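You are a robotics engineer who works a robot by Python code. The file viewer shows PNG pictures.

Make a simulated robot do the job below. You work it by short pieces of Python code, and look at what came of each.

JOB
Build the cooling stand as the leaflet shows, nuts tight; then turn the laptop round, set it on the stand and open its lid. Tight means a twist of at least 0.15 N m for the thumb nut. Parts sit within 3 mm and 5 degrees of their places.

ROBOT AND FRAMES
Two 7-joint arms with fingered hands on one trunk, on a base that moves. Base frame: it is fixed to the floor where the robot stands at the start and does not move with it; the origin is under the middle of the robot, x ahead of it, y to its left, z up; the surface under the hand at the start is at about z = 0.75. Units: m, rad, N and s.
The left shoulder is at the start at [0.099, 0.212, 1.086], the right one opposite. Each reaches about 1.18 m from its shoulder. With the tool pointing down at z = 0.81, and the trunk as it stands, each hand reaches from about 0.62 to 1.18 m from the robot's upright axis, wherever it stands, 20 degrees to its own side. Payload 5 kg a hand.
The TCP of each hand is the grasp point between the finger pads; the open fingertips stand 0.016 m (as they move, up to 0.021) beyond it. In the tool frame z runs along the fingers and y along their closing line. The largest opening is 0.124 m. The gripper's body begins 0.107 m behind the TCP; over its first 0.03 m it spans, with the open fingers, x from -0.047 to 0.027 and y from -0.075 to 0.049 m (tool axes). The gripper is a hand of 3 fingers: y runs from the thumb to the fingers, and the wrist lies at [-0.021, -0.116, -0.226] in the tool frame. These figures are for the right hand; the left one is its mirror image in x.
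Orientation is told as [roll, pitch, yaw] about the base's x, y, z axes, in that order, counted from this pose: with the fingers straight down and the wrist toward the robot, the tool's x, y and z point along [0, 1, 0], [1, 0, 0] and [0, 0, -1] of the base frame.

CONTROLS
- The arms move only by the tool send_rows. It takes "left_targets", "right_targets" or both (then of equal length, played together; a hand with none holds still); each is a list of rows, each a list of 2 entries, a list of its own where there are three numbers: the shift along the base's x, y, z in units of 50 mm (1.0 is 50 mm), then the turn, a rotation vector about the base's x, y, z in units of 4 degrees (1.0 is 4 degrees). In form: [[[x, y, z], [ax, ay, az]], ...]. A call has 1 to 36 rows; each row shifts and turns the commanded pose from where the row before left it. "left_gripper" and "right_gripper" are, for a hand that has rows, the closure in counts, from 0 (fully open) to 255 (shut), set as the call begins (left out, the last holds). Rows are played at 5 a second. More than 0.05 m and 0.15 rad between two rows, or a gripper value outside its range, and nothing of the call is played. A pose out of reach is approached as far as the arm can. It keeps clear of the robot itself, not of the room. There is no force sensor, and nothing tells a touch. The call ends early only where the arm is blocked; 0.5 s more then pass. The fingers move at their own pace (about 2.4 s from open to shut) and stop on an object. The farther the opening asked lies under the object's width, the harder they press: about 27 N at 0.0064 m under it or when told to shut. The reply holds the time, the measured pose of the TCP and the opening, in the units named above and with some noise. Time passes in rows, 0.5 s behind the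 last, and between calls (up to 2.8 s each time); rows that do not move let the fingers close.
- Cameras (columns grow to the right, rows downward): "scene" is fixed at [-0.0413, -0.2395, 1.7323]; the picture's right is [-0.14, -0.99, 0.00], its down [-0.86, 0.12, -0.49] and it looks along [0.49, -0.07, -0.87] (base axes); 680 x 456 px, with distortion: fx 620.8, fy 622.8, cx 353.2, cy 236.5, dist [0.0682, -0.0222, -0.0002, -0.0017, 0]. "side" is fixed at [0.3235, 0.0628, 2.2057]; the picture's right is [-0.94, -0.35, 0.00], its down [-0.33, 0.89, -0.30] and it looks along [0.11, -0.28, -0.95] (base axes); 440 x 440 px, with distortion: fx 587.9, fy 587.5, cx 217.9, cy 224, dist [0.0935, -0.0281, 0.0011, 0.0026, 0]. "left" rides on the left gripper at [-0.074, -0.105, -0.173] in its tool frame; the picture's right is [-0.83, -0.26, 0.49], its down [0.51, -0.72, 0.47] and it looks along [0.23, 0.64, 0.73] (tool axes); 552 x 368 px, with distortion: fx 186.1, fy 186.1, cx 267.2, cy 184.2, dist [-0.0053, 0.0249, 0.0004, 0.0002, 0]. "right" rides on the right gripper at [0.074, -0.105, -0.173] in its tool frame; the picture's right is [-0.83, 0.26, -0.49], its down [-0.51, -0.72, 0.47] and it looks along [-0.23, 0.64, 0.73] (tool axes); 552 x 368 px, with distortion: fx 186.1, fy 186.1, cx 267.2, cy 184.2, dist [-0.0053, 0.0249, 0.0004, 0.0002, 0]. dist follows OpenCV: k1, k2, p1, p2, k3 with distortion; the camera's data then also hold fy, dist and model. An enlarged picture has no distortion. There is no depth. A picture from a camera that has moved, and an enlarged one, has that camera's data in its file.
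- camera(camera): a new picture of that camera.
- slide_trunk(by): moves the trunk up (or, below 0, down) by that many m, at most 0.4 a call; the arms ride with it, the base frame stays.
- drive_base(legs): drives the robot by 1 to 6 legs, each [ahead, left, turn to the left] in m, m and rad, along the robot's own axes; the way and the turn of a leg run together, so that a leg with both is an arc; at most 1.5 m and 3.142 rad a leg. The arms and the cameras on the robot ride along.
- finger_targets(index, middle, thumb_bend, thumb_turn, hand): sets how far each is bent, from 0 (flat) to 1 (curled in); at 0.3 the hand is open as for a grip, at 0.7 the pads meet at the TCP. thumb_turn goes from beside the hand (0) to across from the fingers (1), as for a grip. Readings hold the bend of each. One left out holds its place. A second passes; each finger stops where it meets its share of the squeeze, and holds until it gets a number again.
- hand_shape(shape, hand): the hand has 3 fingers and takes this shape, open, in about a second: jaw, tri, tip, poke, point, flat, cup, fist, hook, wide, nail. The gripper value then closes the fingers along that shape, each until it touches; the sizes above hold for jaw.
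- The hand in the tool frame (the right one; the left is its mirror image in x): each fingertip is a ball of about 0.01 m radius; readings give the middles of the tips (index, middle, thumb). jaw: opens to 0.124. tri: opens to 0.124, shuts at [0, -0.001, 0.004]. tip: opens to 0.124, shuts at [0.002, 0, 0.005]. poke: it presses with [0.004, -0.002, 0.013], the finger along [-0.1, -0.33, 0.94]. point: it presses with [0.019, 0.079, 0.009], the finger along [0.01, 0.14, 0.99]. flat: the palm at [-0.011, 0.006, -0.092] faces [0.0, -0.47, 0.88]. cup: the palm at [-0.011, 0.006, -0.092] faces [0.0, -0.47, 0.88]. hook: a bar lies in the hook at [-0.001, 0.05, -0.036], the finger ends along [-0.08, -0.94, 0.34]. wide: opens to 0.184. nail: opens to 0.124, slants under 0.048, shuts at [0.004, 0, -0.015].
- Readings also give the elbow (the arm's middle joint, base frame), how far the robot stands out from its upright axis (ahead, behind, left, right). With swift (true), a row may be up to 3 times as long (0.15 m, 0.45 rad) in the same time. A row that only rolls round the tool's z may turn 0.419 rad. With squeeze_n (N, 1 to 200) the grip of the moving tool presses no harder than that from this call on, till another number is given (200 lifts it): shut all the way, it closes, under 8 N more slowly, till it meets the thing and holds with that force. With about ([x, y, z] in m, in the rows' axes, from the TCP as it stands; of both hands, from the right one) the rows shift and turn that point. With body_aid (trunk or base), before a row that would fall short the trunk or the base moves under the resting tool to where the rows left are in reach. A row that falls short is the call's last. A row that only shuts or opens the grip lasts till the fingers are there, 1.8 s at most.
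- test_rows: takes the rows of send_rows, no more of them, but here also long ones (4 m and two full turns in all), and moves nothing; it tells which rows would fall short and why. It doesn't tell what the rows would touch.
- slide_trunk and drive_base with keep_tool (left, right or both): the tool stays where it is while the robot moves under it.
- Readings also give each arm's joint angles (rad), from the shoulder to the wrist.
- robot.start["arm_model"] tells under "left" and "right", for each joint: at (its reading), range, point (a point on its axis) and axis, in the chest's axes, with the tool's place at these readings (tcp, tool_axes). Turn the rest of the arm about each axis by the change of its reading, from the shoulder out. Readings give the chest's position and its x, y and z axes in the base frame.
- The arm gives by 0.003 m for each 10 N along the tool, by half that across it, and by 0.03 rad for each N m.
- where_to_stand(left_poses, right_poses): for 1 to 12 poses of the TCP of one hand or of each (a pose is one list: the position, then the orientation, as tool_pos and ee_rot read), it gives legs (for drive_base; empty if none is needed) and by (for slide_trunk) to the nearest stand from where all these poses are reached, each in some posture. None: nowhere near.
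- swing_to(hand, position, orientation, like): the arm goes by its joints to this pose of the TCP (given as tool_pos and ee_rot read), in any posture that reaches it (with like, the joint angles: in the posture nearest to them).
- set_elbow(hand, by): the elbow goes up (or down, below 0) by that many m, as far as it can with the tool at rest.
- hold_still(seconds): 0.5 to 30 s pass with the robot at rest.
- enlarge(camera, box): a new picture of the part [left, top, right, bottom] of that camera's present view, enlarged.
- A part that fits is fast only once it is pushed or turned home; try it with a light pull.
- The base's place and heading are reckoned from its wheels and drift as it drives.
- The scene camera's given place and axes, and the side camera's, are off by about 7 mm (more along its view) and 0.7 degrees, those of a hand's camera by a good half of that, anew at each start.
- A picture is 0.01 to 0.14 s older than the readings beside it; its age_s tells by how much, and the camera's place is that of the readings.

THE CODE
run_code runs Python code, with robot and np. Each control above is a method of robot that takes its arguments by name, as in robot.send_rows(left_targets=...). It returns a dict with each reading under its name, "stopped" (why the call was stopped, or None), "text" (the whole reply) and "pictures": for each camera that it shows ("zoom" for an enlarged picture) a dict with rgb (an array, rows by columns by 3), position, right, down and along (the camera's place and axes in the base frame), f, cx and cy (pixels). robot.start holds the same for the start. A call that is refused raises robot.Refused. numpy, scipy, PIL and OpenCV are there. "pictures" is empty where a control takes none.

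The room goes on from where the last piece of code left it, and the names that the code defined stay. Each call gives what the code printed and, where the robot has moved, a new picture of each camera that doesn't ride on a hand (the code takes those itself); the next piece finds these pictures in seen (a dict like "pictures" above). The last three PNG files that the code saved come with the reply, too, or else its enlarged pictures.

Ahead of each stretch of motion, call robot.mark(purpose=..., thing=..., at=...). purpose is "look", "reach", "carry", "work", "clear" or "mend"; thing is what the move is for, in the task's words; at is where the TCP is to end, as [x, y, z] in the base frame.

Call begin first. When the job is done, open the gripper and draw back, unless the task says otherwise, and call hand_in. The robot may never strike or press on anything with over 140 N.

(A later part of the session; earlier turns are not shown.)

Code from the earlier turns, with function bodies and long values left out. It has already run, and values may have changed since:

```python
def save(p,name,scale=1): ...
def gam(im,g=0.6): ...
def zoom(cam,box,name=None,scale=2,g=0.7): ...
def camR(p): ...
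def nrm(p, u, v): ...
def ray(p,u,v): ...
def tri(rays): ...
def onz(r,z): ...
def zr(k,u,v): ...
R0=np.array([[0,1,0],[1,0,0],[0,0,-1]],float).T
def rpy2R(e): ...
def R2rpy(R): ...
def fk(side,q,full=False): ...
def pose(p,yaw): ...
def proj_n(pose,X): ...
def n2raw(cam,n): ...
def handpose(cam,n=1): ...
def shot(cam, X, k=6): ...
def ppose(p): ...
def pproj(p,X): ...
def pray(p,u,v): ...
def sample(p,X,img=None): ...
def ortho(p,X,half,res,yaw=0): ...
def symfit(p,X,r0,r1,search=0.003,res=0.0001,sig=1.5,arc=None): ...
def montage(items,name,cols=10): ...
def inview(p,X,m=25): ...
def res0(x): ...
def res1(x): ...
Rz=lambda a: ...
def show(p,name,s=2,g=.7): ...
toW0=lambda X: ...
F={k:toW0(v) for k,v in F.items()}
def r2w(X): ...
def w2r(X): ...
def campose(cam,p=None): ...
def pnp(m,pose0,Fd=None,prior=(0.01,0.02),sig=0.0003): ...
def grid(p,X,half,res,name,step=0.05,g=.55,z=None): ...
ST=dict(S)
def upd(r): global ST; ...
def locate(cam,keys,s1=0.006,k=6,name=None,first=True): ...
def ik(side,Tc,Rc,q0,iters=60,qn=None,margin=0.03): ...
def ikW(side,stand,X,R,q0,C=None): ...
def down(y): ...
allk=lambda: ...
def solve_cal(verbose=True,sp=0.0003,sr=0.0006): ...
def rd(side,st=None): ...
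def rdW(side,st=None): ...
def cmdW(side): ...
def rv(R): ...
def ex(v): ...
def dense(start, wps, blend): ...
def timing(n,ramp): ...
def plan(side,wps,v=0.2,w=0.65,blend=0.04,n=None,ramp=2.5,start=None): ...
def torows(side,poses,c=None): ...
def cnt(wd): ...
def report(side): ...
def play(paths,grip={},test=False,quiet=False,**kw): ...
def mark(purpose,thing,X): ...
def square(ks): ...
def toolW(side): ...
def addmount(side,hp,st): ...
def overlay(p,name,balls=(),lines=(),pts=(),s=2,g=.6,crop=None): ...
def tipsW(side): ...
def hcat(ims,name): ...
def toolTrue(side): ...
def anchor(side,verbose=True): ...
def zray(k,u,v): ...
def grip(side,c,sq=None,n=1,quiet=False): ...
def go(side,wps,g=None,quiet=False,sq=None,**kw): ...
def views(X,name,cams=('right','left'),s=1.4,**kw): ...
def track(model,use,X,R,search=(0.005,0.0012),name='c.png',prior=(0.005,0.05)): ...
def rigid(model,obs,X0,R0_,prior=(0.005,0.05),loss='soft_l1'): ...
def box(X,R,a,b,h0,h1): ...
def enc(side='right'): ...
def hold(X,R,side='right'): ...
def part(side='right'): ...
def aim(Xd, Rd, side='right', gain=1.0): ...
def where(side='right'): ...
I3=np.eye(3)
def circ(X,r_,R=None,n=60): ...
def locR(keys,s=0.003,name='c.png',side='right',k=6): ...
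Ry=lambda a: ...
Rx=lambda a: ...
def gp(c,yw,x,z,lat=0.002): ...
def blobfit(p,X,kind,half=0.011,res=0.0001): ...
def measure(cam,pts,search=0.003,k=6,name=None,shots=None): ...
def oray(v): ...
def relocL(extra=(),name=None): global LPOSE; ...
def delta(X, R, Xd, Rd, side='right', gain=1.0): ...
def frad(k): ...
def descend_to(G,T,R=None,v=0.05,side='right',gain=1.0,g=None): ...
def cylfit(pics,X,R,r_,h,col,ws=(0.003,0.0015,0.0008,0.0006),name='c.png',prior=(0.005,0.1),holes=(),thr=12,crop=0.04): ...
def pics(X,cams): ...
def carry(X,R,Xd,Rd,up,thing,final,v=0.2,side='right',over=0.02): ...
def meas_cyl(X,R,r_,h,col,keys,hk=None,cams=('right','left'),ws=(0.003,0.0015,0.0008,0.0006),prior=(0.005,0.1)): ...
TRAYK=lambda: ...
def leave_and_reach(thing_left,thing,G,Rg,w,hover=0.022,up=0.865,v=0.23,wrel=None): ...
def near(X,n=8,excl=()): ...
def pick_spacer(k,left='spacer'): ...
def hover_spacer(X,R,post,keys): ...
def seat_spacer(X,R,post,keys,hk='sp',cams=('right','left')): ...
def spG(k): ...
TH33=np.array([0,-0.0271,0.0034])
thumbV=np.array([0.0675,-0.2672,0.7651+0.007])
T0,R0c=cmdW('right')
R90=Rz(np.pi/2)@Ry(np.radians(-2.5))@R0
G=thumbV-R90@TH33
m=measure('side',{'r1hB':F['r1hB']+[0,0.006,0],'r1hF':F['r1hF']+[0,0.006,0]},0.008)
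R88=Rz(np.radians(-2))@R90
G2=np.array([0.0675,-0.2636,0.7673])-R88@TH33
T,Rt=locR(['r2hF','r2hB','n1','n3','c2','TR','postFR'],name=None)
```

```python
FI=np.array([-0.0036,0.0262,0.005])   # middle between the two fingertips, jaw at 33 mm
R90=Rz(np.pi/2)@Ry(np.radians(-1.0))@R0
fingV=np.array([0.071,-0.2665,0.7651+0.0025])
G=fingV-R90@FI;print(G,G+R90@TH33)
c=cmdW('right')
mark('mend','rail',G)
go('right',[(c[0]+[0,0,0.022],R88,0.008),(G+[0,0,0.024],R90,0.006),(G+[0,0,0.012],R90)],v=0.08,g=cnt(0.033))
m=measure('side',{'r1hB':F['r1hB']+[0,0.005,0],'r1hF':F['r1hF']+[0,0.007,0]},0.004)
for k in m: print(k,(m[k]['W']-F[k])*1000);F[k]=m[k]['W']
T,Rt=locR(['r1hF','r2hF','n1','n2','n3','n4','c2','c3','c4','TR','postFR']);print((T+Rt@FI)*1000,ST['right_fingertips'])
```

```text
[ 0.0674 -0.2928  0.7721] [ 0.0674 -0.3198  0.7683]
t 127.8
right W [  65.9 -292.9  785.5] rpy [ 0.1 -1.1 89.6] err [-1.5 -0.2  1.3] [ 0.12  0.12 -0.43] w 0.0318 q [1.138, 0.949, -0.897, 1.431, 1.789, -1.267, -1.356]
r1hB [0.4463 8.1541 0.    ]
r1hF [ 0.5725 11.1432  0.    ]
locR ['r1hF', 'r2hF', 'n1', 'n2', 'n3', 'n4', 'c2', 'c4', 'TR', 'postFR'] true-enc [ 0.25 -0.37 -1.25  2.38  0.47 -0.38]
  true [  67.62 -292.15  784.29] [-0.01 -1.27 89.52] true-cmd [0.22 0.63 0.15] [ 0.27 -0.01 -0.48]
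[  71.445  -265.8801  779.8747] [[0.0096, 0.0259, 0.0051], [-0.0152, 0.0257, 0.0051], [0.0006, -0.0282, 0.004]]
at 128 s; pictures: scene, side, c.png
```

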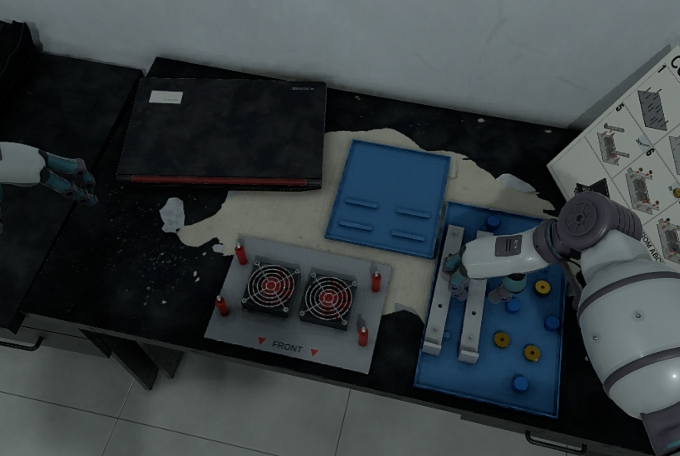

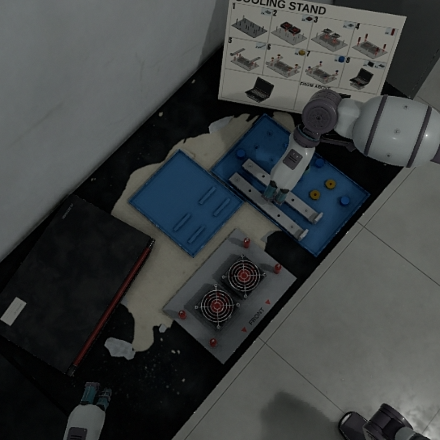

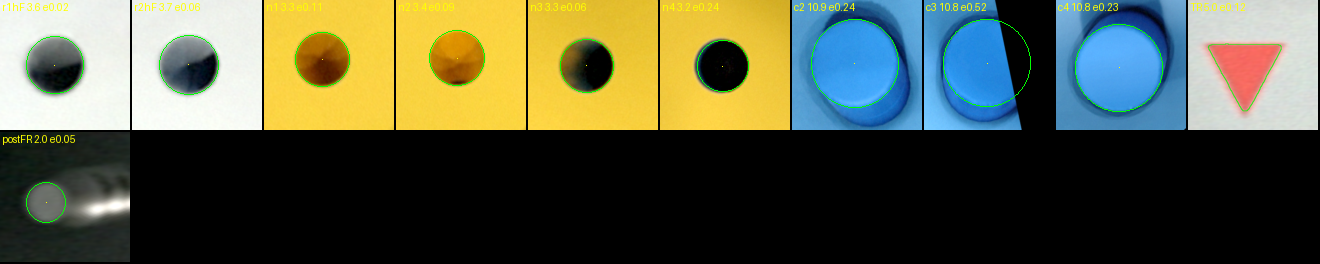

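```python
anchor('right')
pf=lambda y,z:np.array([0.071,y,z])-R90@FI
mark('reach','rail',pf(-0.2682,0.7618))
go('right',[(pf(-0.2662,0.7660),R90,0.002),(pf(-0.2682,0.7635),R90,0.001),(pf(-0.2682,0.7616),R90)],v=0.025)
T,Rt=locR(['r1hF','n1','n2','n3','n4','c2','c4','TR','postFR'],name=None);print((T+Rt@FI)*1000,(T+Rt@TH33)*1000)
grip('right',255,10,n=2)
T,Rt=locR(['r1hF','n1','n2','n3','n4','c2','c4','TR','postFR'],name=None)
views([0.07,-0.29,0.765],'a.png',cams=('right','scene'),g=.55)
views([0.07,-0.28,0.765],'b.png',cams=('left',),g=.55,s=2.4)
```

```text
anchor right [  67.62 -292.15  784.29] [-0.01 -1.27 89.52] shift [0.22 0.63 0.15] [ 0.27 -0.01 -0.48]
t 129.5
right W [  67.4 -293.9  769.7] rpy [-0.2 -1.1 90. ] err [0.  0.6 3.5] [ 0.06 -0.17 -0.03] w 0.0322 q [1.124, 0.935, -0.897, 1.407, 1.778, -1.26, -1.388]
locR ['r1hF', 'n1', 'n2', 'n3', 'n4', 'c2', 'c4', 'TR', 'postFR'] true-enc [ 0.32 -1.18 -0.47  1.87 -0.24 -1.79]
  true [  67.5  -293.78  768.24] [-0.28 -1.06 90.02] true-cmd [0.1 0.7 2.1] [ 0.06 -0.28  0.01]
[  71.1138 -267.4925  763.7421] [  67.5204 -320.8136  764.3392]
t 130.6
right W [  65.1 -294.4  768.1] rpy [-0.2 -1.1 90. ] err [-2.3  0.1  1.9] [ 0.06 -0.17 -0.03] w 0.0257 q [1.124, 0.935, -0.899, 1.407, 1.778, -1.26, -1.388]
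[[0.0088, 0.0225, 0.005], [-0.015, 0.0233, 0.0044], [-0.0006, -0.0214, 0.0035]] [0.62, 0.62, 0.62, 1.0]
locR ['r1hF', 'n1', 'n2', 'n3', 'n4', 'c2', 'c4', 'TR', 'postFR'] true-enc [ 0.49 -1.21 -0.52  2.07 -0.53 -1.96]
  true [  67.35 -294.33  767.54] [-0.25 -1.02 90.01] true-cmd [-0.05  0.15  1.39] [ 0.02 -0.25  0.01]
at 131 s; pictures: scene, side, a.png, b.png
```

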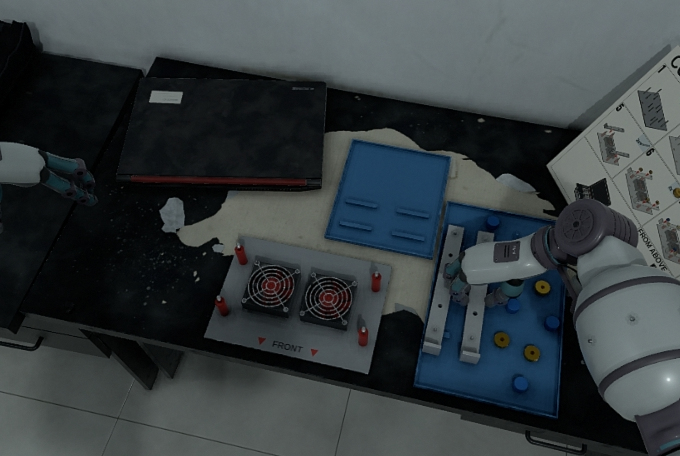

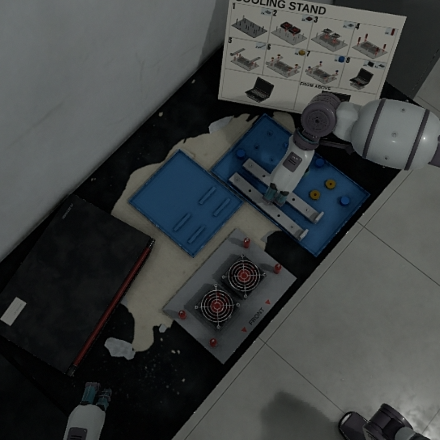

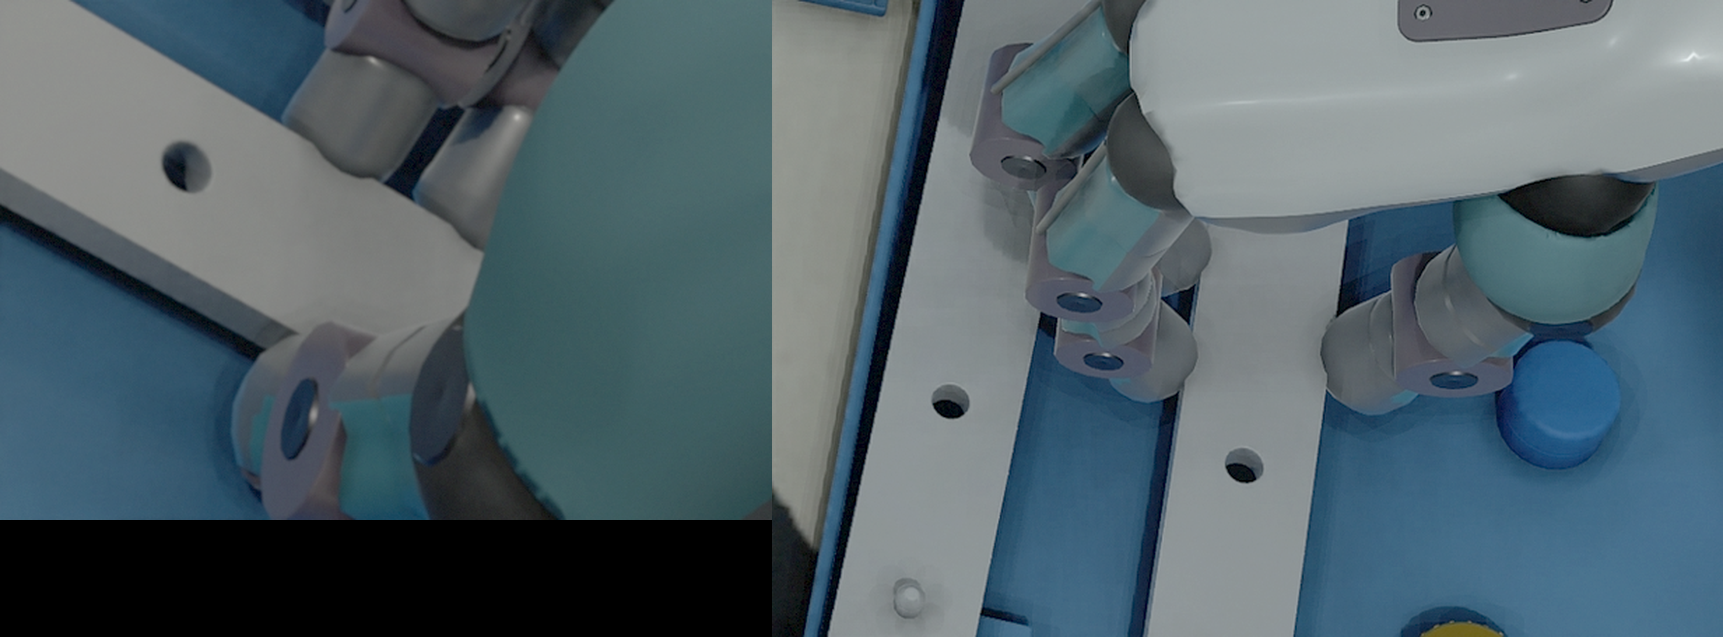

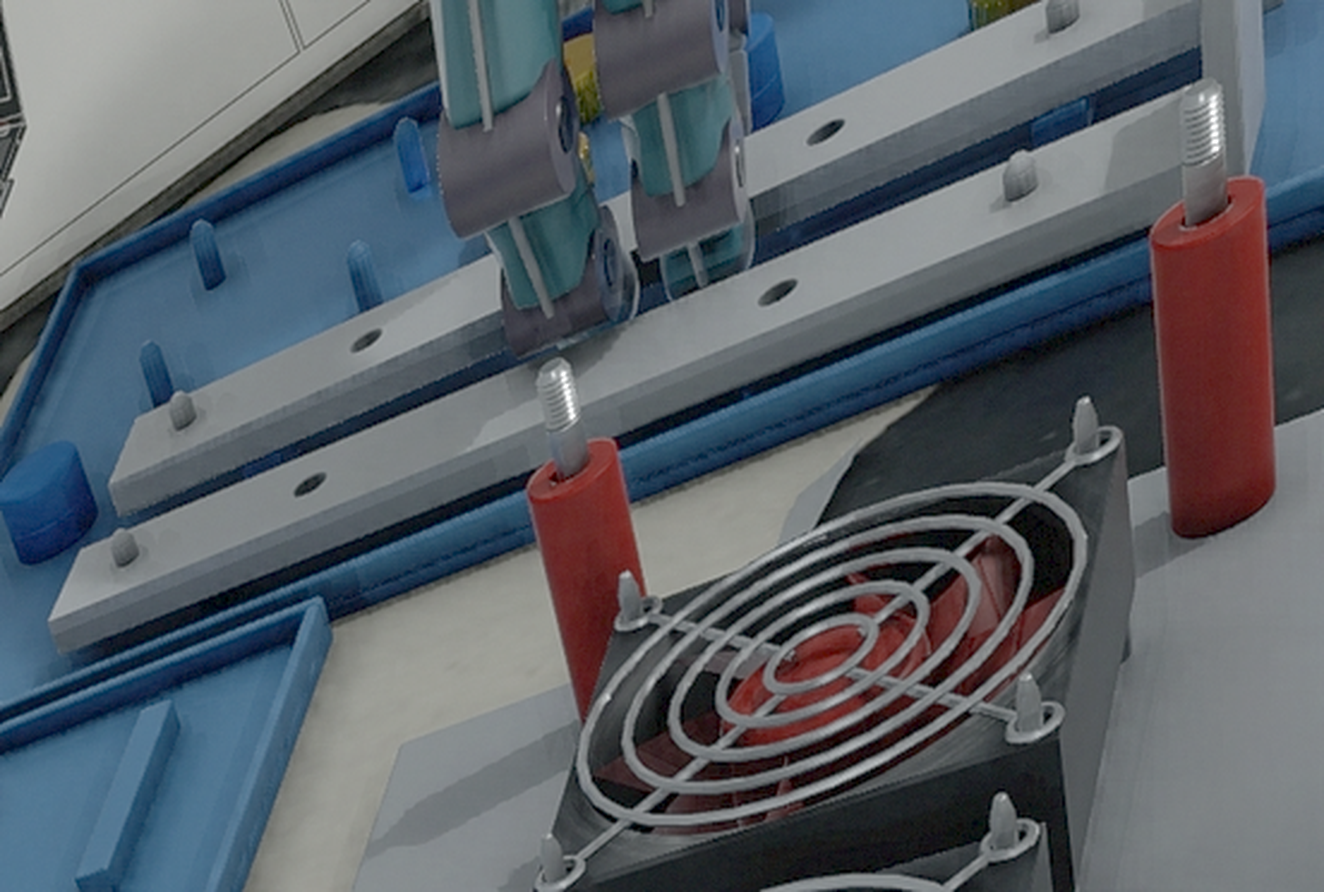

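```python
RAIL={'rB':np.array([0.05,0,0]),'rF':np.array([-0.05,0,0])}
F.pop('r2hB');F.pop('r2hF')
c=cmdW('right');mark('carry','rail',[-0.02,0.117,0.81])
go('right',[(c[0]+[0,0,0.03],c[1])],v=0.05)
print(ST['right_fingertips'])
relocL();T,Rt=locR(['r1hF','n1','n2','n3','n4','c2','c4','TR','postFR'],name=None)
X,R=track(RAIL,{'left':['rB','rF'],'side':['rB','rF'],'right':['rF'],'scene':['rF']},np.array([0.0883,-0.294,0.7935]),np.eye(3),search=(0.005,0.001),prior=(0.005,0.02))
def railbox(X,R): return box(X+R@[-0.011,0,0],R,0.123,0.014,0,-0.007)
views(X,'a.png',cams=('left',),g=.55,s=2.4,lines=railbox(X,R),k=4)
```

```text
t 132.2
right W [  66.1 -294.   797. ] rpy [-0.1 -0.7 90.5] err [-1.3  0.5  0.8] [-0.34 -0.05  0.49] w 0.0254 q [1.145, 0.953, -0.885, 1.445, 1.78, -1.293, -1.351]
[[0.0088, 0.0225, 0.005], [-0.0163, 0.0221, 0.0047], [-0.0006, -0.0214, 0.0035]]
left [-0.08 -0.03 -0.11 -0.11  0.19  0.09] {'b1': 0.02, 'b2': 0.03, 'b3': 0.06, 'b4': 0.06, 'b6': 0.09, 'TL': 0.06, 'TR': 0.02}
locR ['r1hF', 'n1', 'n2', 'n3', 'n4', 'c2', 'c4', 'TR', 'postFR'] true-enc [ 1.14 -1.31 -0.36  0.44  0.07 -0.73]
  true [  67.55 -294.42  796.51] [-0.17 -0.76 90.44] true-cmd [0.15 0.06 0.37] [-0.24 -0.17  0.43]
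pose [  88.15 -292.72  793.23] rpy [0.01 0.98 0.64] res [('le', 'rB', 0.06), ('si', 'rB', 0.04), ('si', 'rF', 0.04), ('ri', 'rF', 0.07), ('sc', 'rF', 0.11)]
pose [  88.15 -292.73  793.25] rpy [0.01 0.99 0.64] res [('le', 'rB', 0.08), ('si', 'rB', 0.05), ('si', 'rF', 0.04), ('ri', 'rF', 0.07), ('sc', 'rF', 0.12)]
at 132 s; pictures: scene, side, c.png, a.png
```

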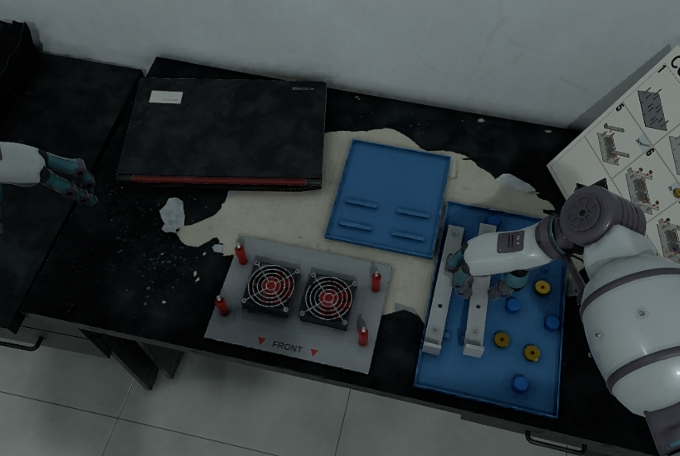

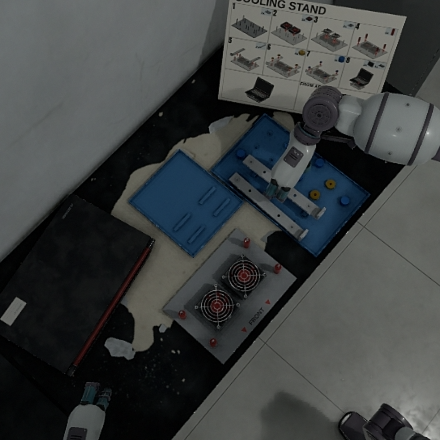

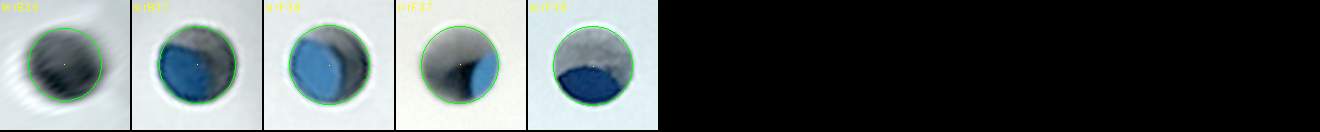

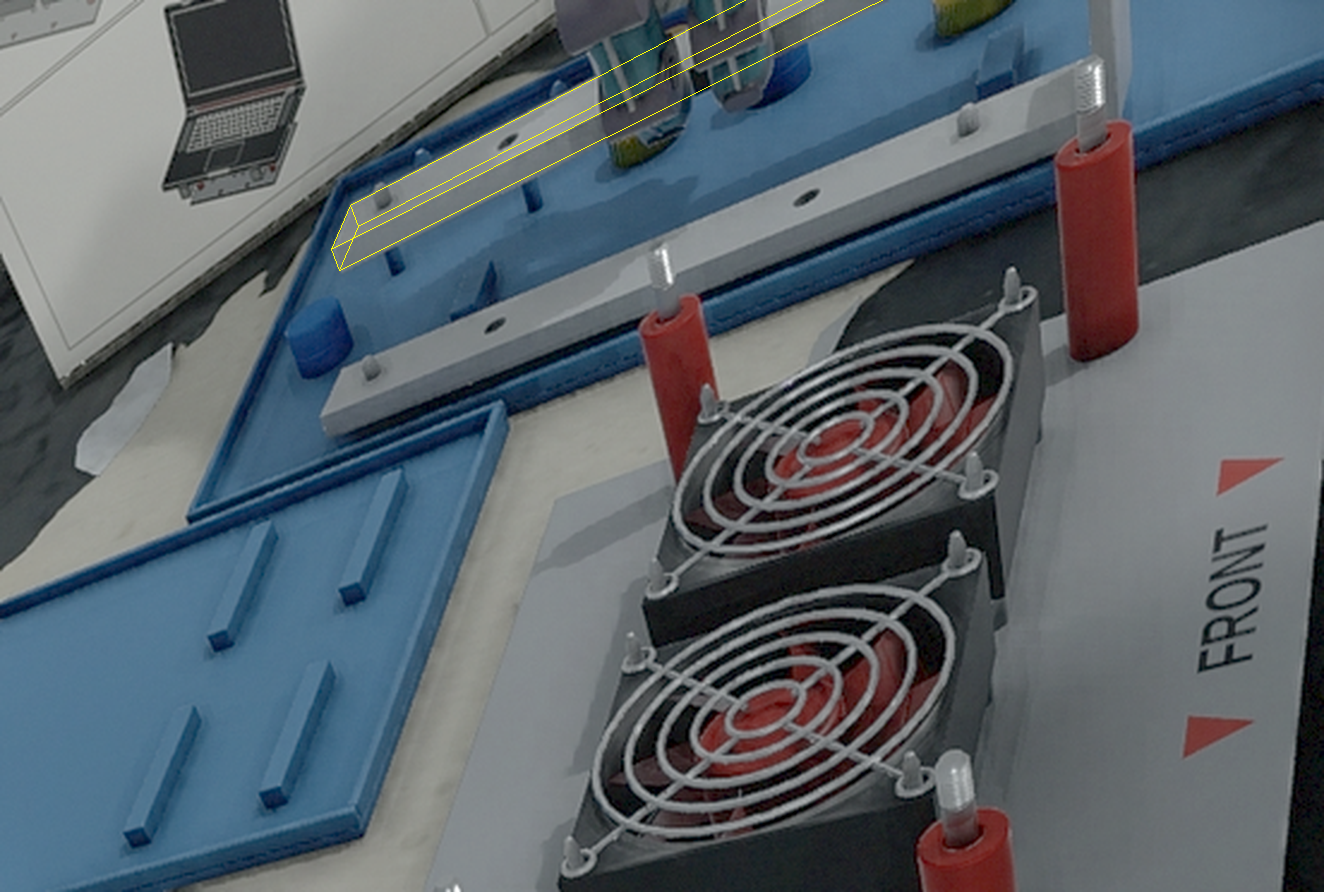

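```python
tgt=np.array([0,0.12,0.8163+0.007+0.005])
carry(X,R,tgt,I3,0.862,'rail',-0.022,v=0.17)
print(ST['right_fingertips'],ST['right_joint angles'],ST['right_elbow'])
relocL();T,Rt=locR(['b1','b2','b3','b4','b5','b6','TL','TR','tipF1','tipF2'],name=None)
X,R=track(RAIL,{'left':['rB','rF'],'side':['rB','rF'],'right':['rF']},tgt,np.eye(3),search=(0.005,0.001),prior=(0.005,0.02))
views(X,'a.png',cams=('left',),g=.55,s=2.4,lines=railbox(X,R),k=3.3)
```

```text
[[0.0088, 0.0225, 0.005], [-0.0163, 0.0228, 0.0036], [-0.0006, -0.0214, 0.0035]] [1.236, 0.546, -1.122, 1.845, 1.271, -1.138, -0.513] [0.0537, -0.4804, 1.0068]
left [ 0.07  0.03  0.07  0.01 -0.05 -0.15] {'b1': 0.03, 'b2': 0.03, 'b3': 0.06, 'b4': 0.08, 'b6': 0.08, 'TL': 1.94, 'TR': 0.02}
locR ['b4', 'b5', 'b6', 'TL', 'tipF1'] true-enc [-0.11 -1.15  0.08  0.27 -1.39 -0.61]
  true [-21.5  118.4  831.25] [-1.18 -0.76 89.94] true-cmd [-0.69 -0.07  0.41] [-0.25 -0.19  0.56]
pose [ -0.71 119.69 828.62] rpy [ 0.   -0.83 -0.26] res [('le', 'rB', 0.17), ('le', 'rF', 0.07), ('si', 'rB', 0.11), ('si', 'rF', 0.4), ('ri', 'rF', 0.04)]
pose [ -0.69 119.68 828.63] rpy [ 0.   -0.85 -0.23] res [('le', 'rB', 0.15), ('le', 'rF', 0.06), ('si', 'rB', 0.12), ('si', 'rF', 0.31), ('ri', 'rF', 0.08)]
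at 136 s; pictures: scene, side, c.png, a.png
```

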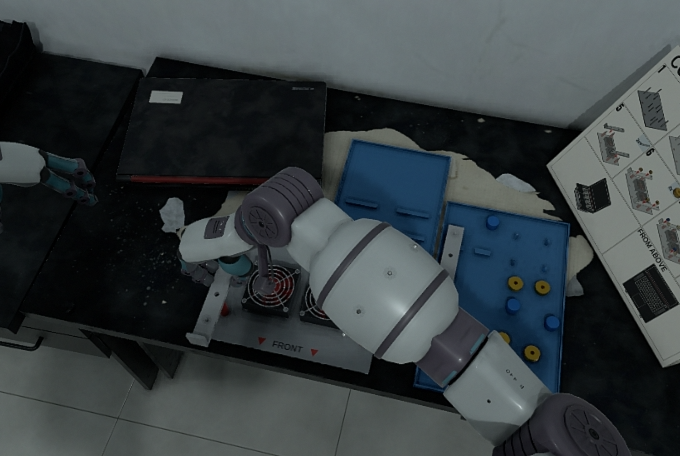

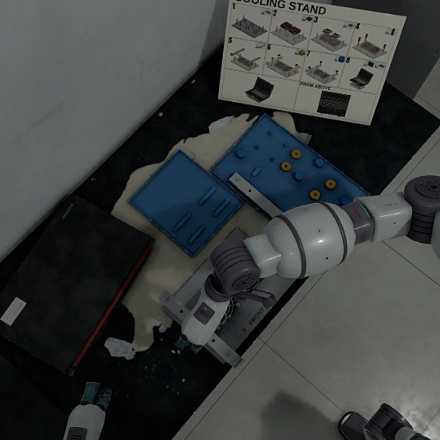

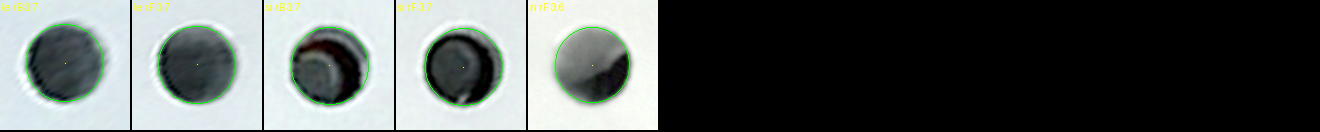

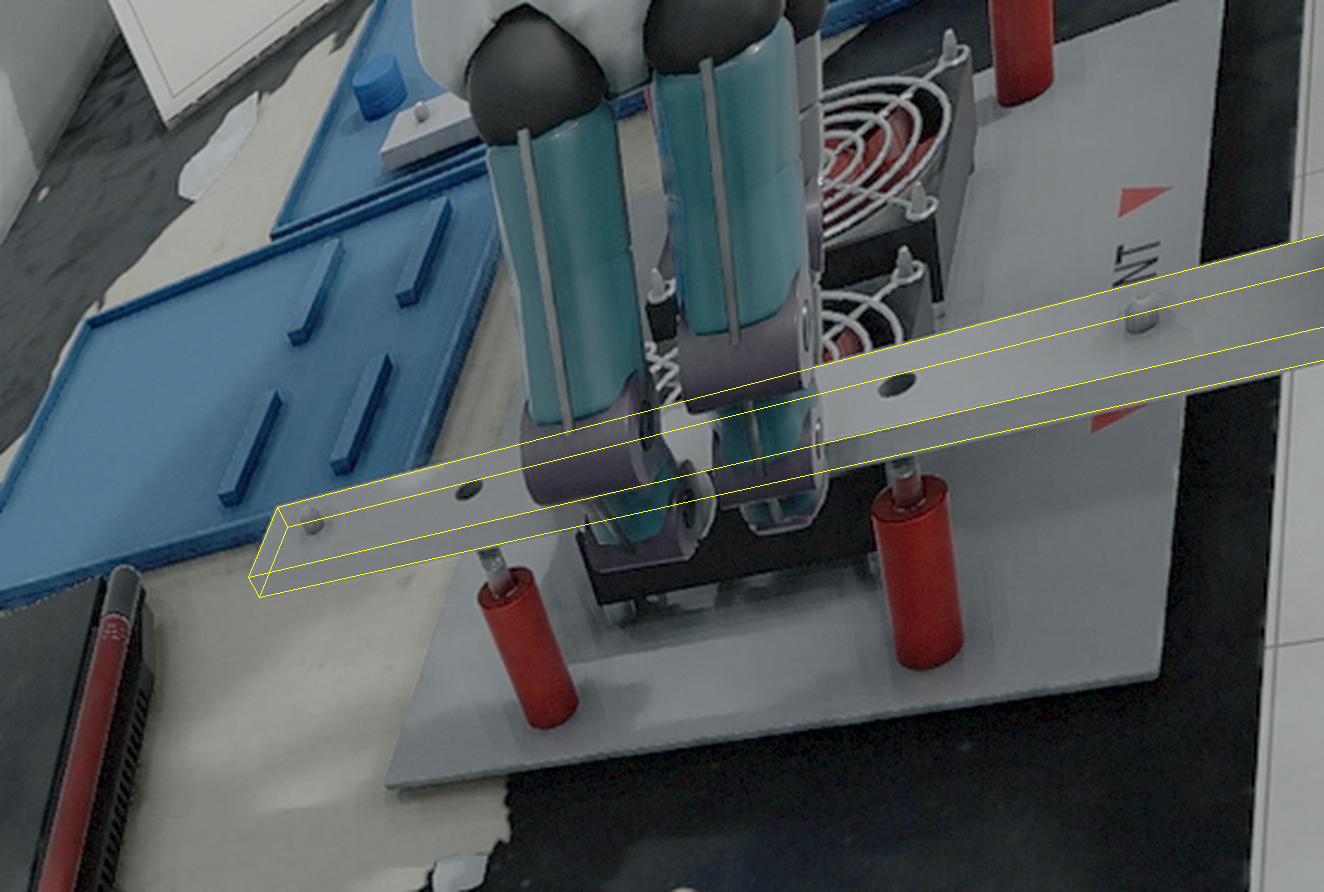

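```python
Tn,Rn=delta(X,R,[0,0.12,0.8245],I3,gain=0.7)
go('right',[(Tn,Rn,0.001),(Tn+[0,0,-0.0185],Rn)],v=0.025)
X,R=track(RAIL,{'left':['rB','rF'],'side':['rB','rF']},np.array([0,0.12,0.806]),np.eye(3),search=(0.001,),prior=(0.005,0.02))
views([0,0.12,0.80],'a.png',cams=('left',),g=.55,s=2.4,lines=railbox(np.array([0,0.12,0.806]),I3),k=3.3)
```

```text
t 137.7
right W [-22.8 118.7 812.5] rpy [-0.5 -0.8 90.1] err [-2.5  0.   4. ] [-0.22 -0.37  0.49] w 0.0259 q [1.216, 0.539, -1.129, 1.815, 1.271, -1.122, -0.539]
Traceback (most recent call last):
  File "code78", line 4, in <module>
    X,R=track(RAIL,{'left':['rB','rF'],'side':['rB','rF']},np.array([0,0.12,0.806]),np.eye(3),search=(0.001,),prior=(0.005,0.02))
        ~~~~~^^^^^^^^^^^^^^^^^^^^^^^^^^^^^^^^^^^^^^^^^^^^^^^^^^^^^^^^^^^^^^^^^^^^^^^^^^^^^^^^^^^^^^^^^^^^^^^^^^^^^^^^^^^^^^^^^^^^
  File "code32", line 28, in track
    m=measure(c,{k:X+R@model[k] for k in ks},s,shots=sh[c]);obs+=list(m.items())
  File "code53", line 16, in measure
    po=campose(cam,HP.get(cam))
  File "code14", line 13, in campose
    if 'Wpose' in p: return p['Wpose']
       ^^^^^^^^^^^^
TypeError: argument of type 'NoneType' is not iterable
at 138 s; pictures: scene, side
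```

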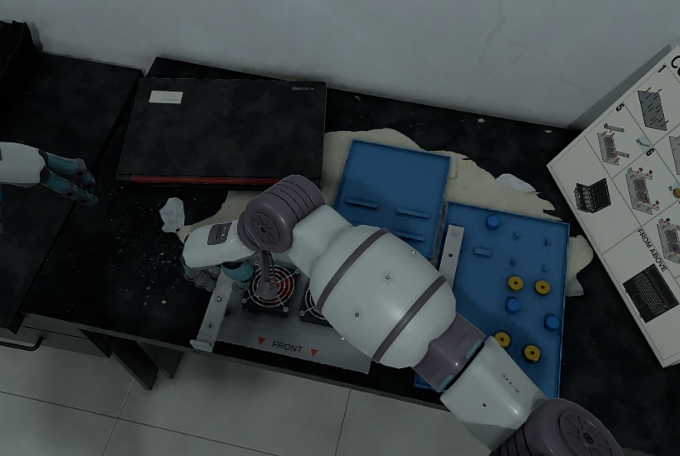

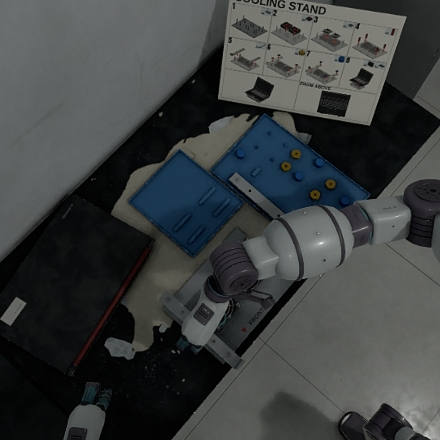

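```python
relocL();T,Rt=locR(['b1','b2','b3','b4','b5','b6','TL','TR','tipF1','tipF2'],name=None)
print(ST['right_fingertips'])
views([0,0.12,0.80],'a.png',cams=('left',),g=.55,s=2.6,lines=railbox(np.array([0,0.12,0.806]),I3),k=4.5)
views([-0.03,0.11,0.80],'b.png',cams=('right',),g=.55,s=2.4,lines=railbox(np.array([0,0.12,0.806]),I3),k=4.5)
```

```text
left [-0.53 -0.21  0.03 -0.01  0.07 -0.02] {'b1': 0.03, 'b2': 0.04, 'b3': 0.04, 'b4': 0.05, 'b6': 0.11, 'TL': 2.02, 'TR': 0.01}
locR ['b4', 'b5', 'b6', 'TL', 'tipF1'] true-enc [-0.81 -1.1   0.42 -1.34  0.24 -1.2 ]
  true [-21.4  118.17 811.42] [-0.56 -0.74 89.96] true-cmd [-1.11 -0.45  2.92] [-0.26 -0.41  0.36]
[[0.0088, 0.0225, 0.005], [-0.0155, 0.0221, 0.0036], [-0.0006, -0.0214, 0.0035]]
at 138 s; pictures: a.png, b.png
```

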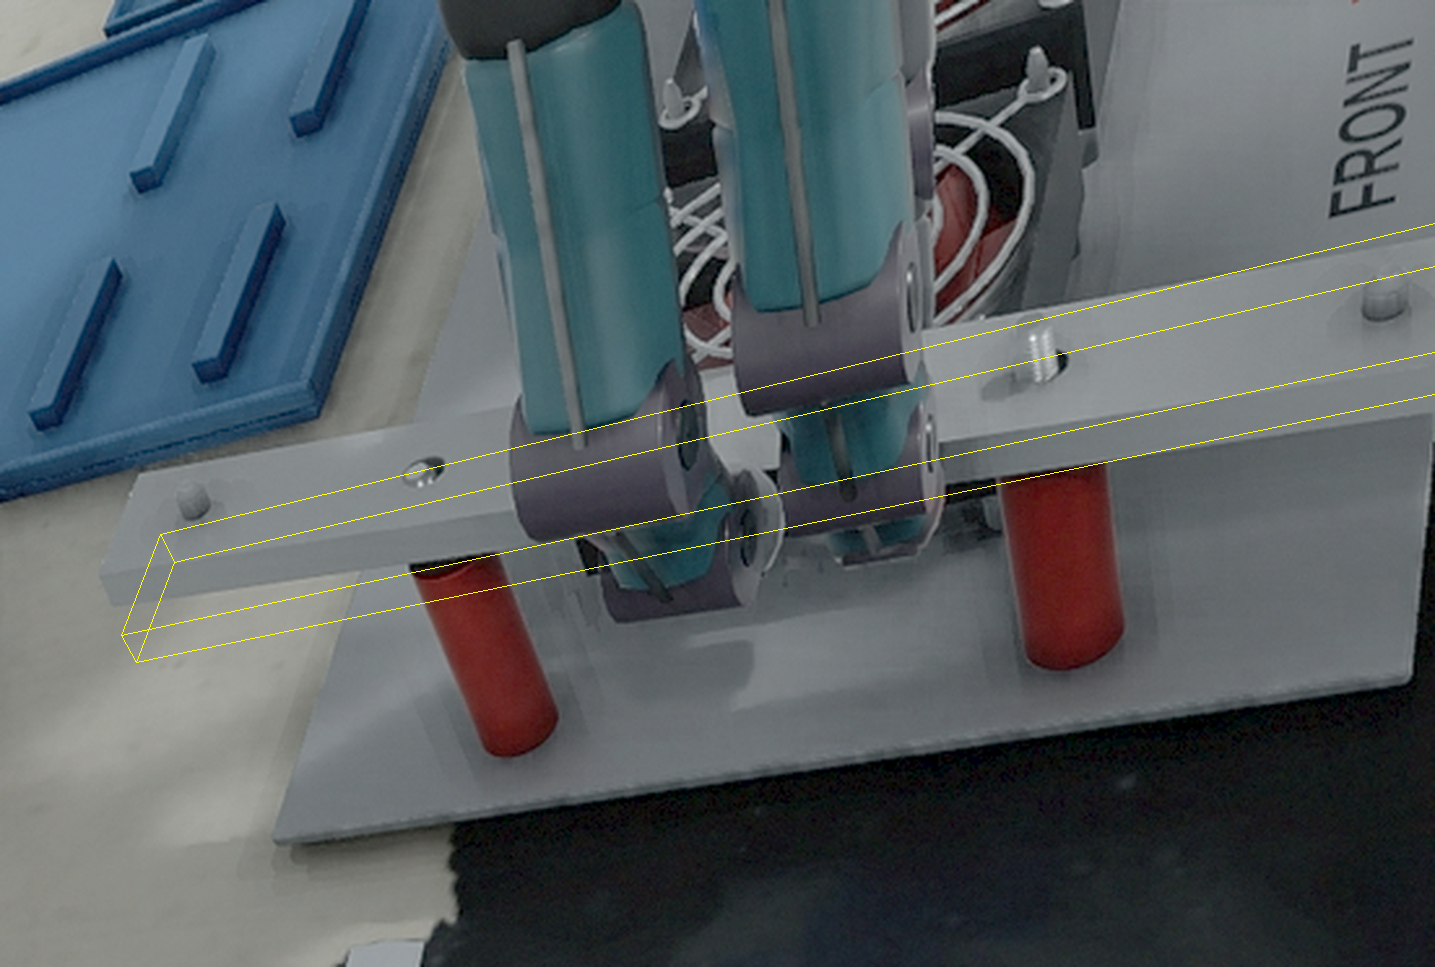

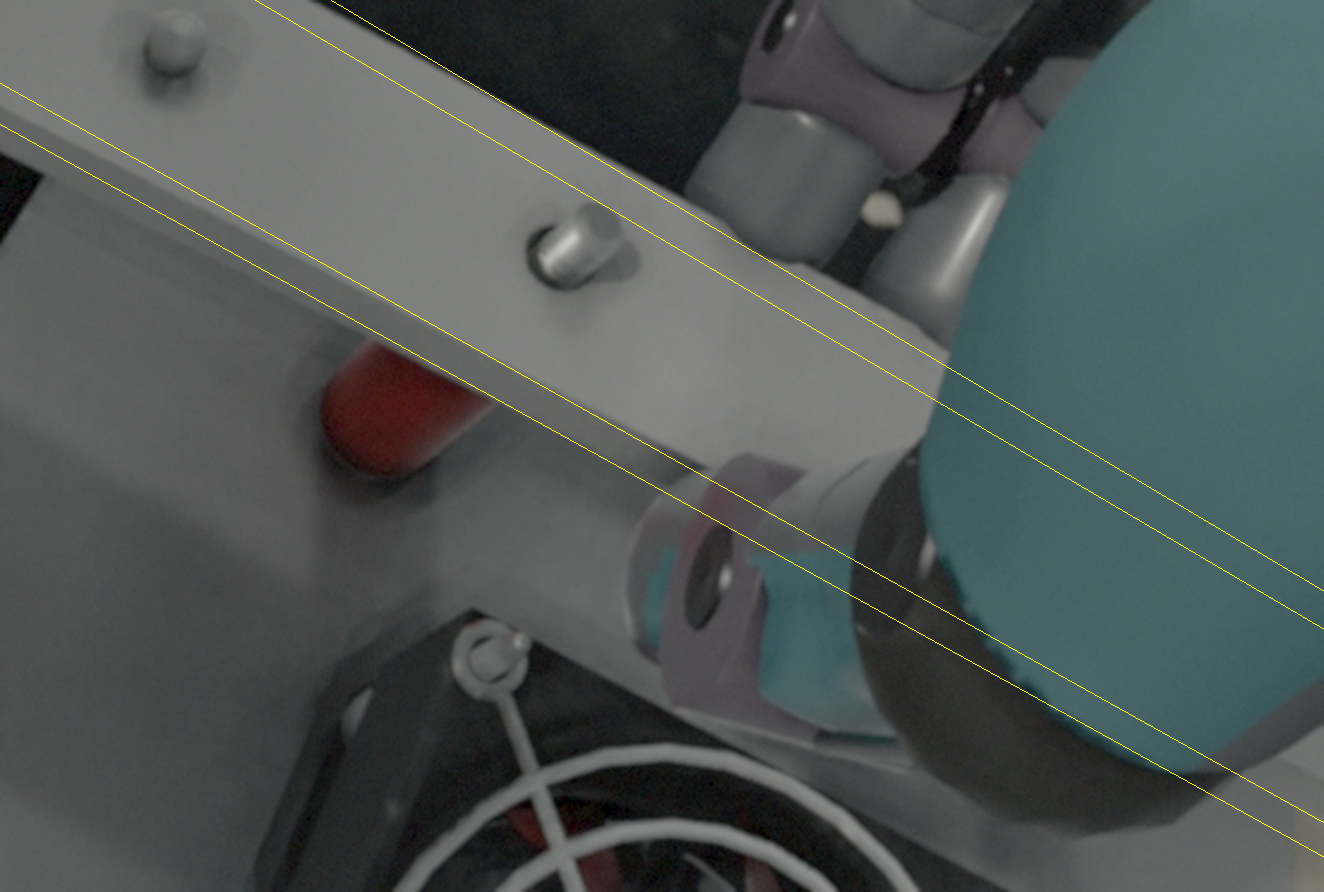

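```python
LK=['b1','b2','b3','b4','b6','TR']
c=cmdW('right');mark('mend','rail',c[0])
go('right',[(c[0]+[0,0,0.0006],Ry(np.radians(5.5))@c[1])],w=0.12)
relocL();T,Rt=locR(['b1','b2','b3','b4','b5','b6','TL','TR','tipF1','tipF2'],name=None)
views([0,0.12,0.80],'a.png',cams=('left',),g=.55,s=2.6,lines=railbox(np.array([0,0.12,0.806]),I3),k=4.5)
```

```text
t 139.2
right W [-22.6 119.  812.1] rpy [ 4.9 -0.5 90. ] err [-2.3  0.4  3. ] [-0.47 -0.48  0.52] w 0.0259 q [1.229, 0.517, -1.121, 1.754, 1.358, -1.171, -0.553]
left [ 0.2   0.14  0.    0.12 -0.09 -0.1 ] {'b1': 0.03, 'b2': 0.03, 'b3': 0.06, 'b4': 0.07, 'b6': 0.06, 'TR': 0.02}
locR ['b4', 'b5', 'b6', 'TL', 'tipF1'] true-enc [-0.57 -0.28 -0.05  0.2  -0.78 -0.13]
  true [-21.07 118.4  811.01] [ 4.85 -0.46 90.  ] true-cmd [-0.78 -0.22  1.91] [-0.5  -0.5   0.49]
at 139 s; pictures: scene, side, a.png
```

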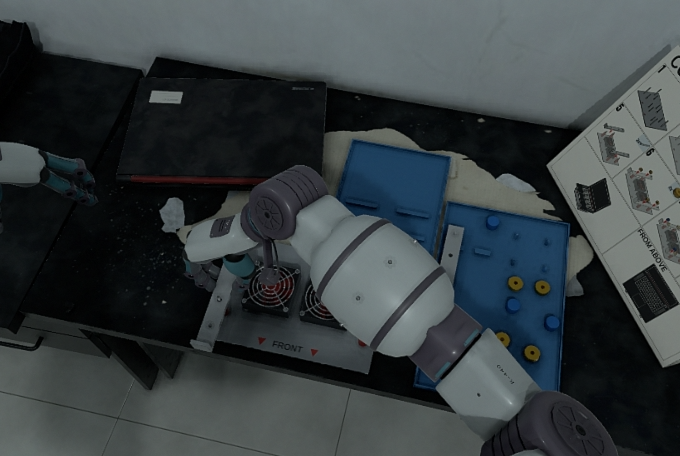

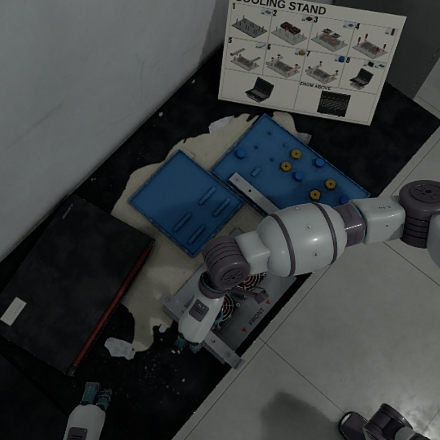

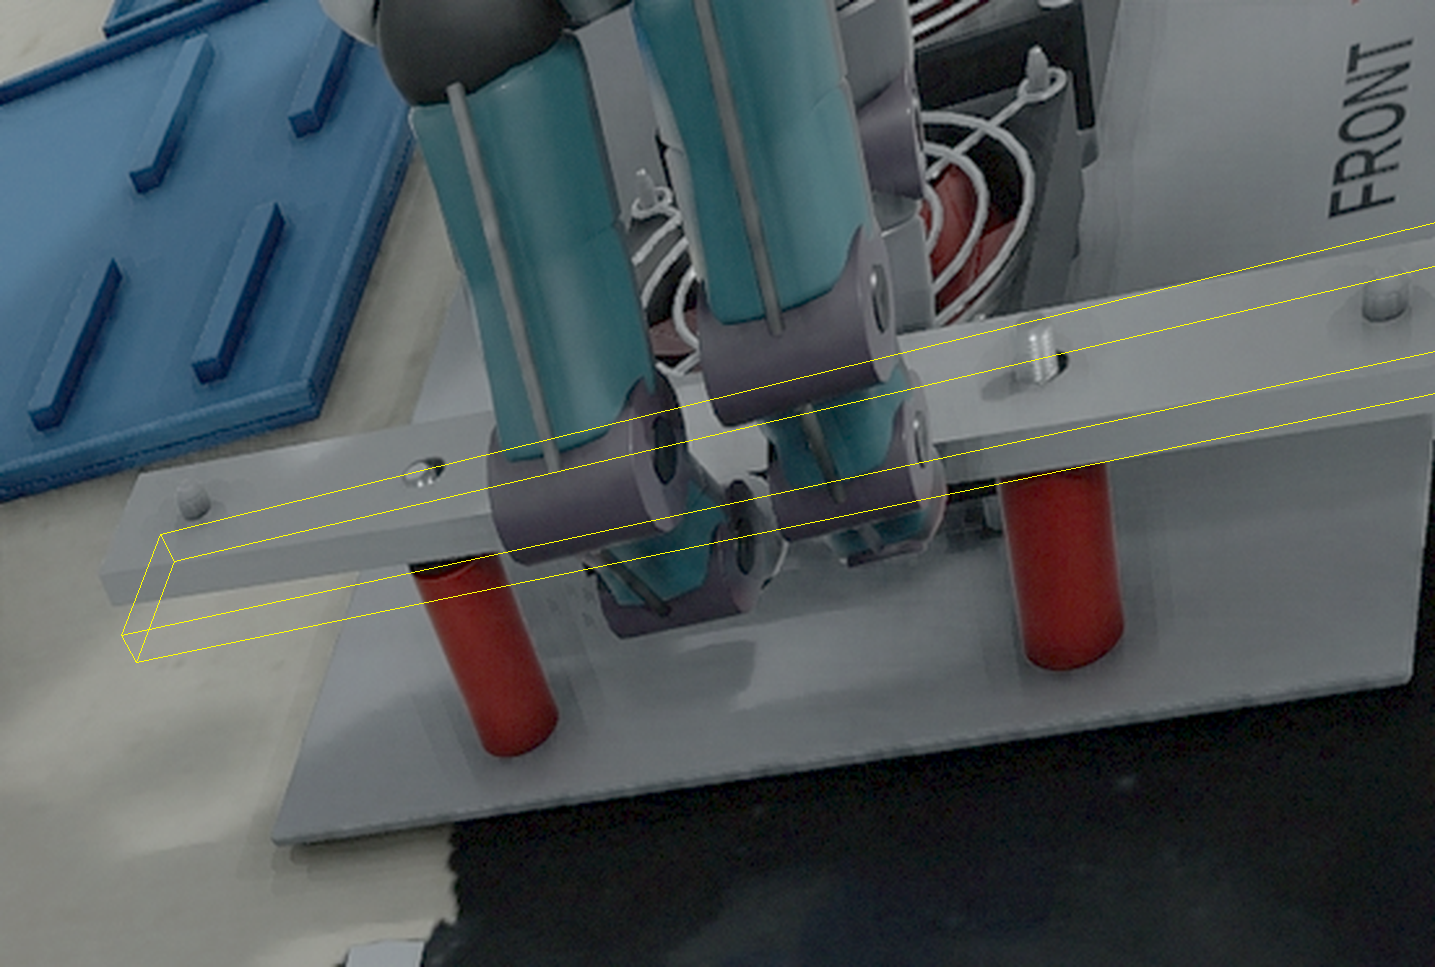

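```python
ims=[]
for nm,Xh,post in(('rB',np.array([0.049,0.12,0.816]),'postBL'),('rF',np.array([-0.0505,0.12,0.807]),'postFL')):
    ps=[shot(c,Xh) for c in('left','side','scene')]
    ms=[symfit(p,Xh,0.0034,0.004,0.002) for p in ps[:2]]
    Xt,e=tri([oray(v) for v in ms]);print(nm,Xt*1000,e[0]*2000)
    ims.append([overlay(p,None,lines=[circ(F[post],0.002),circ(Xt,0.00375)],s=s,crop=(Xh,250),g=.9) for p,s in zip(ps,(7,9,8))])
hcat(ims[0],'a.png');hcat(ims[1],'b.png')
```

```text
rB [ 49.3848 119.3008 815.4713] 0.4542812815738117
rF [-50.7568 119.3937 807.0268] 0.2357206684320697
at 139 s; pictures: a.png, b.png
```

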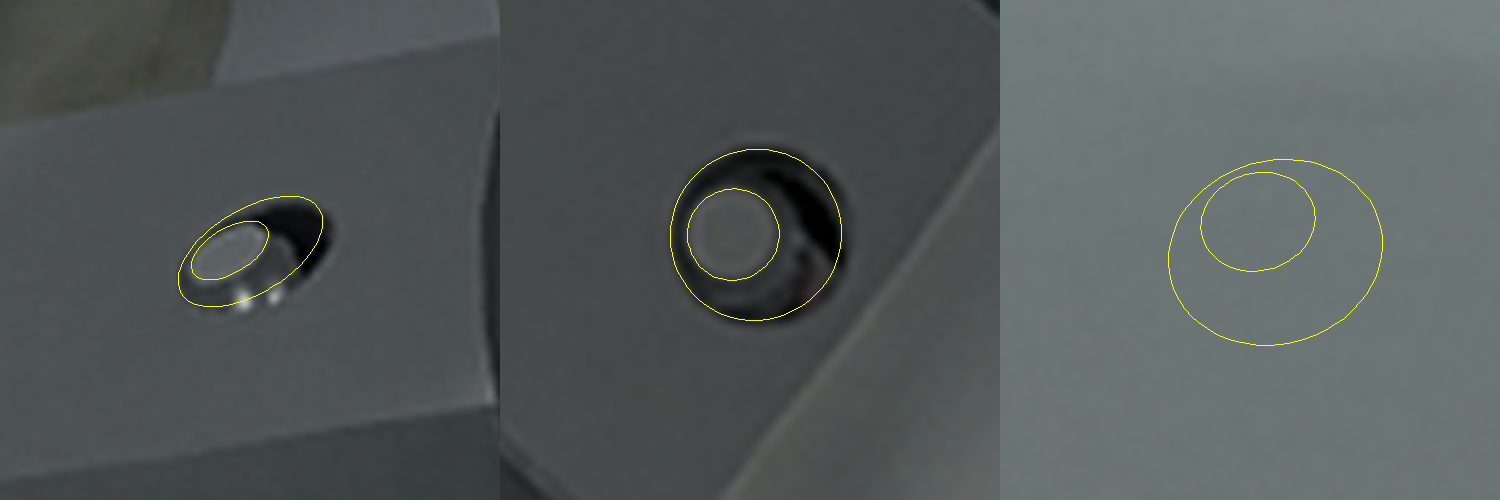

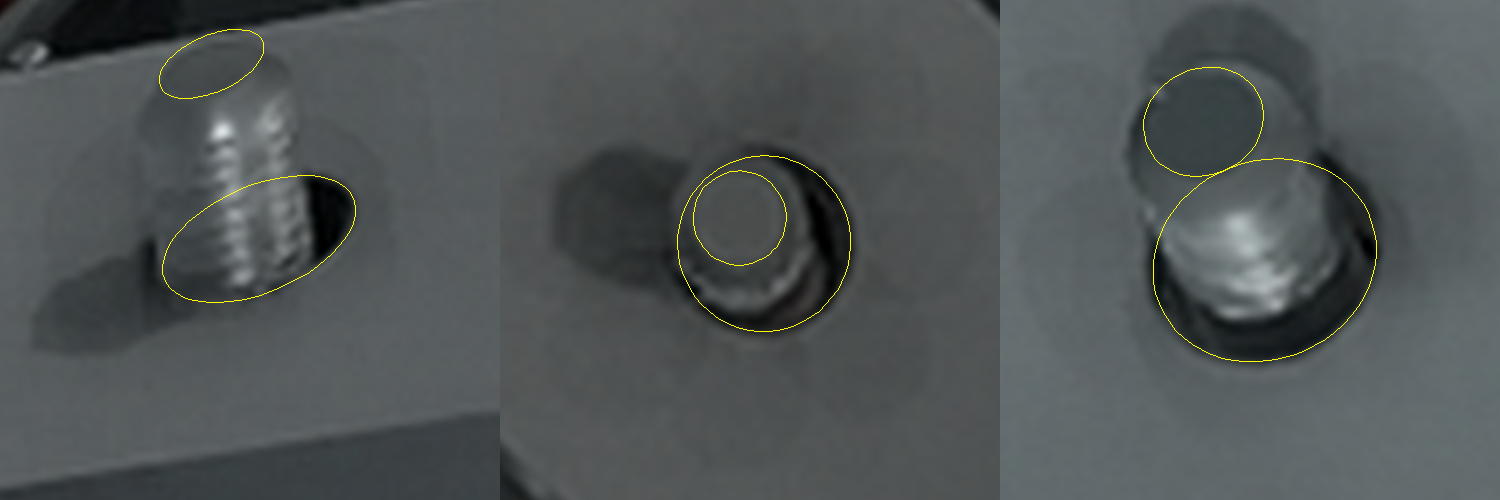

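```python
c=cmdW('right')
go('right',[(c[0]+[0.0014,0.0012,0.0005],c[1])],v=0.01)
relocL();T,Rt=locR(['b1','b2','b3','b4','b5','b6','TL','TR','tipF1','tipF2'],name=None)
views([0,0.12,0.80],'a.png',cams=('left',),g=.55,s=2.6,lines=railbox(np.array([0,0.12,0.806]),I3),k=4.5)
```

```text
t 139.8
right W [-21.8 120.1 810.3] rpy [ 5.  -0.4 90. ] err [-2.9  0.3  0.7] [-0.58 -0.31  0.52] w 0.0259 q [1.229, 0.515, -1.121, 1.749, 1.36, -1.173, -0.555]
left [ 0.33  0.17 -0.15  0.02  0.02  0.23] {'b1': 0.01, 'b2': 0.03, 'b3': 0.08, 'b4': 0.06, 'b6': 0.08, 'TR': 0.02}
locR ['b4', 'b5', 'b6', 'TL', 'tipF1'] true-enc [-0.43 -1.51  0.12  0.24 -0.26 -1.14]
  true [-20.16 118.84 809.18] [ 5.03 -0.33 90.02] true-cmd [-1.27 -0.98 -0.42] [-0.63 -0.32  0.52]
at 140 s; pictures: scene, side, a.png
```

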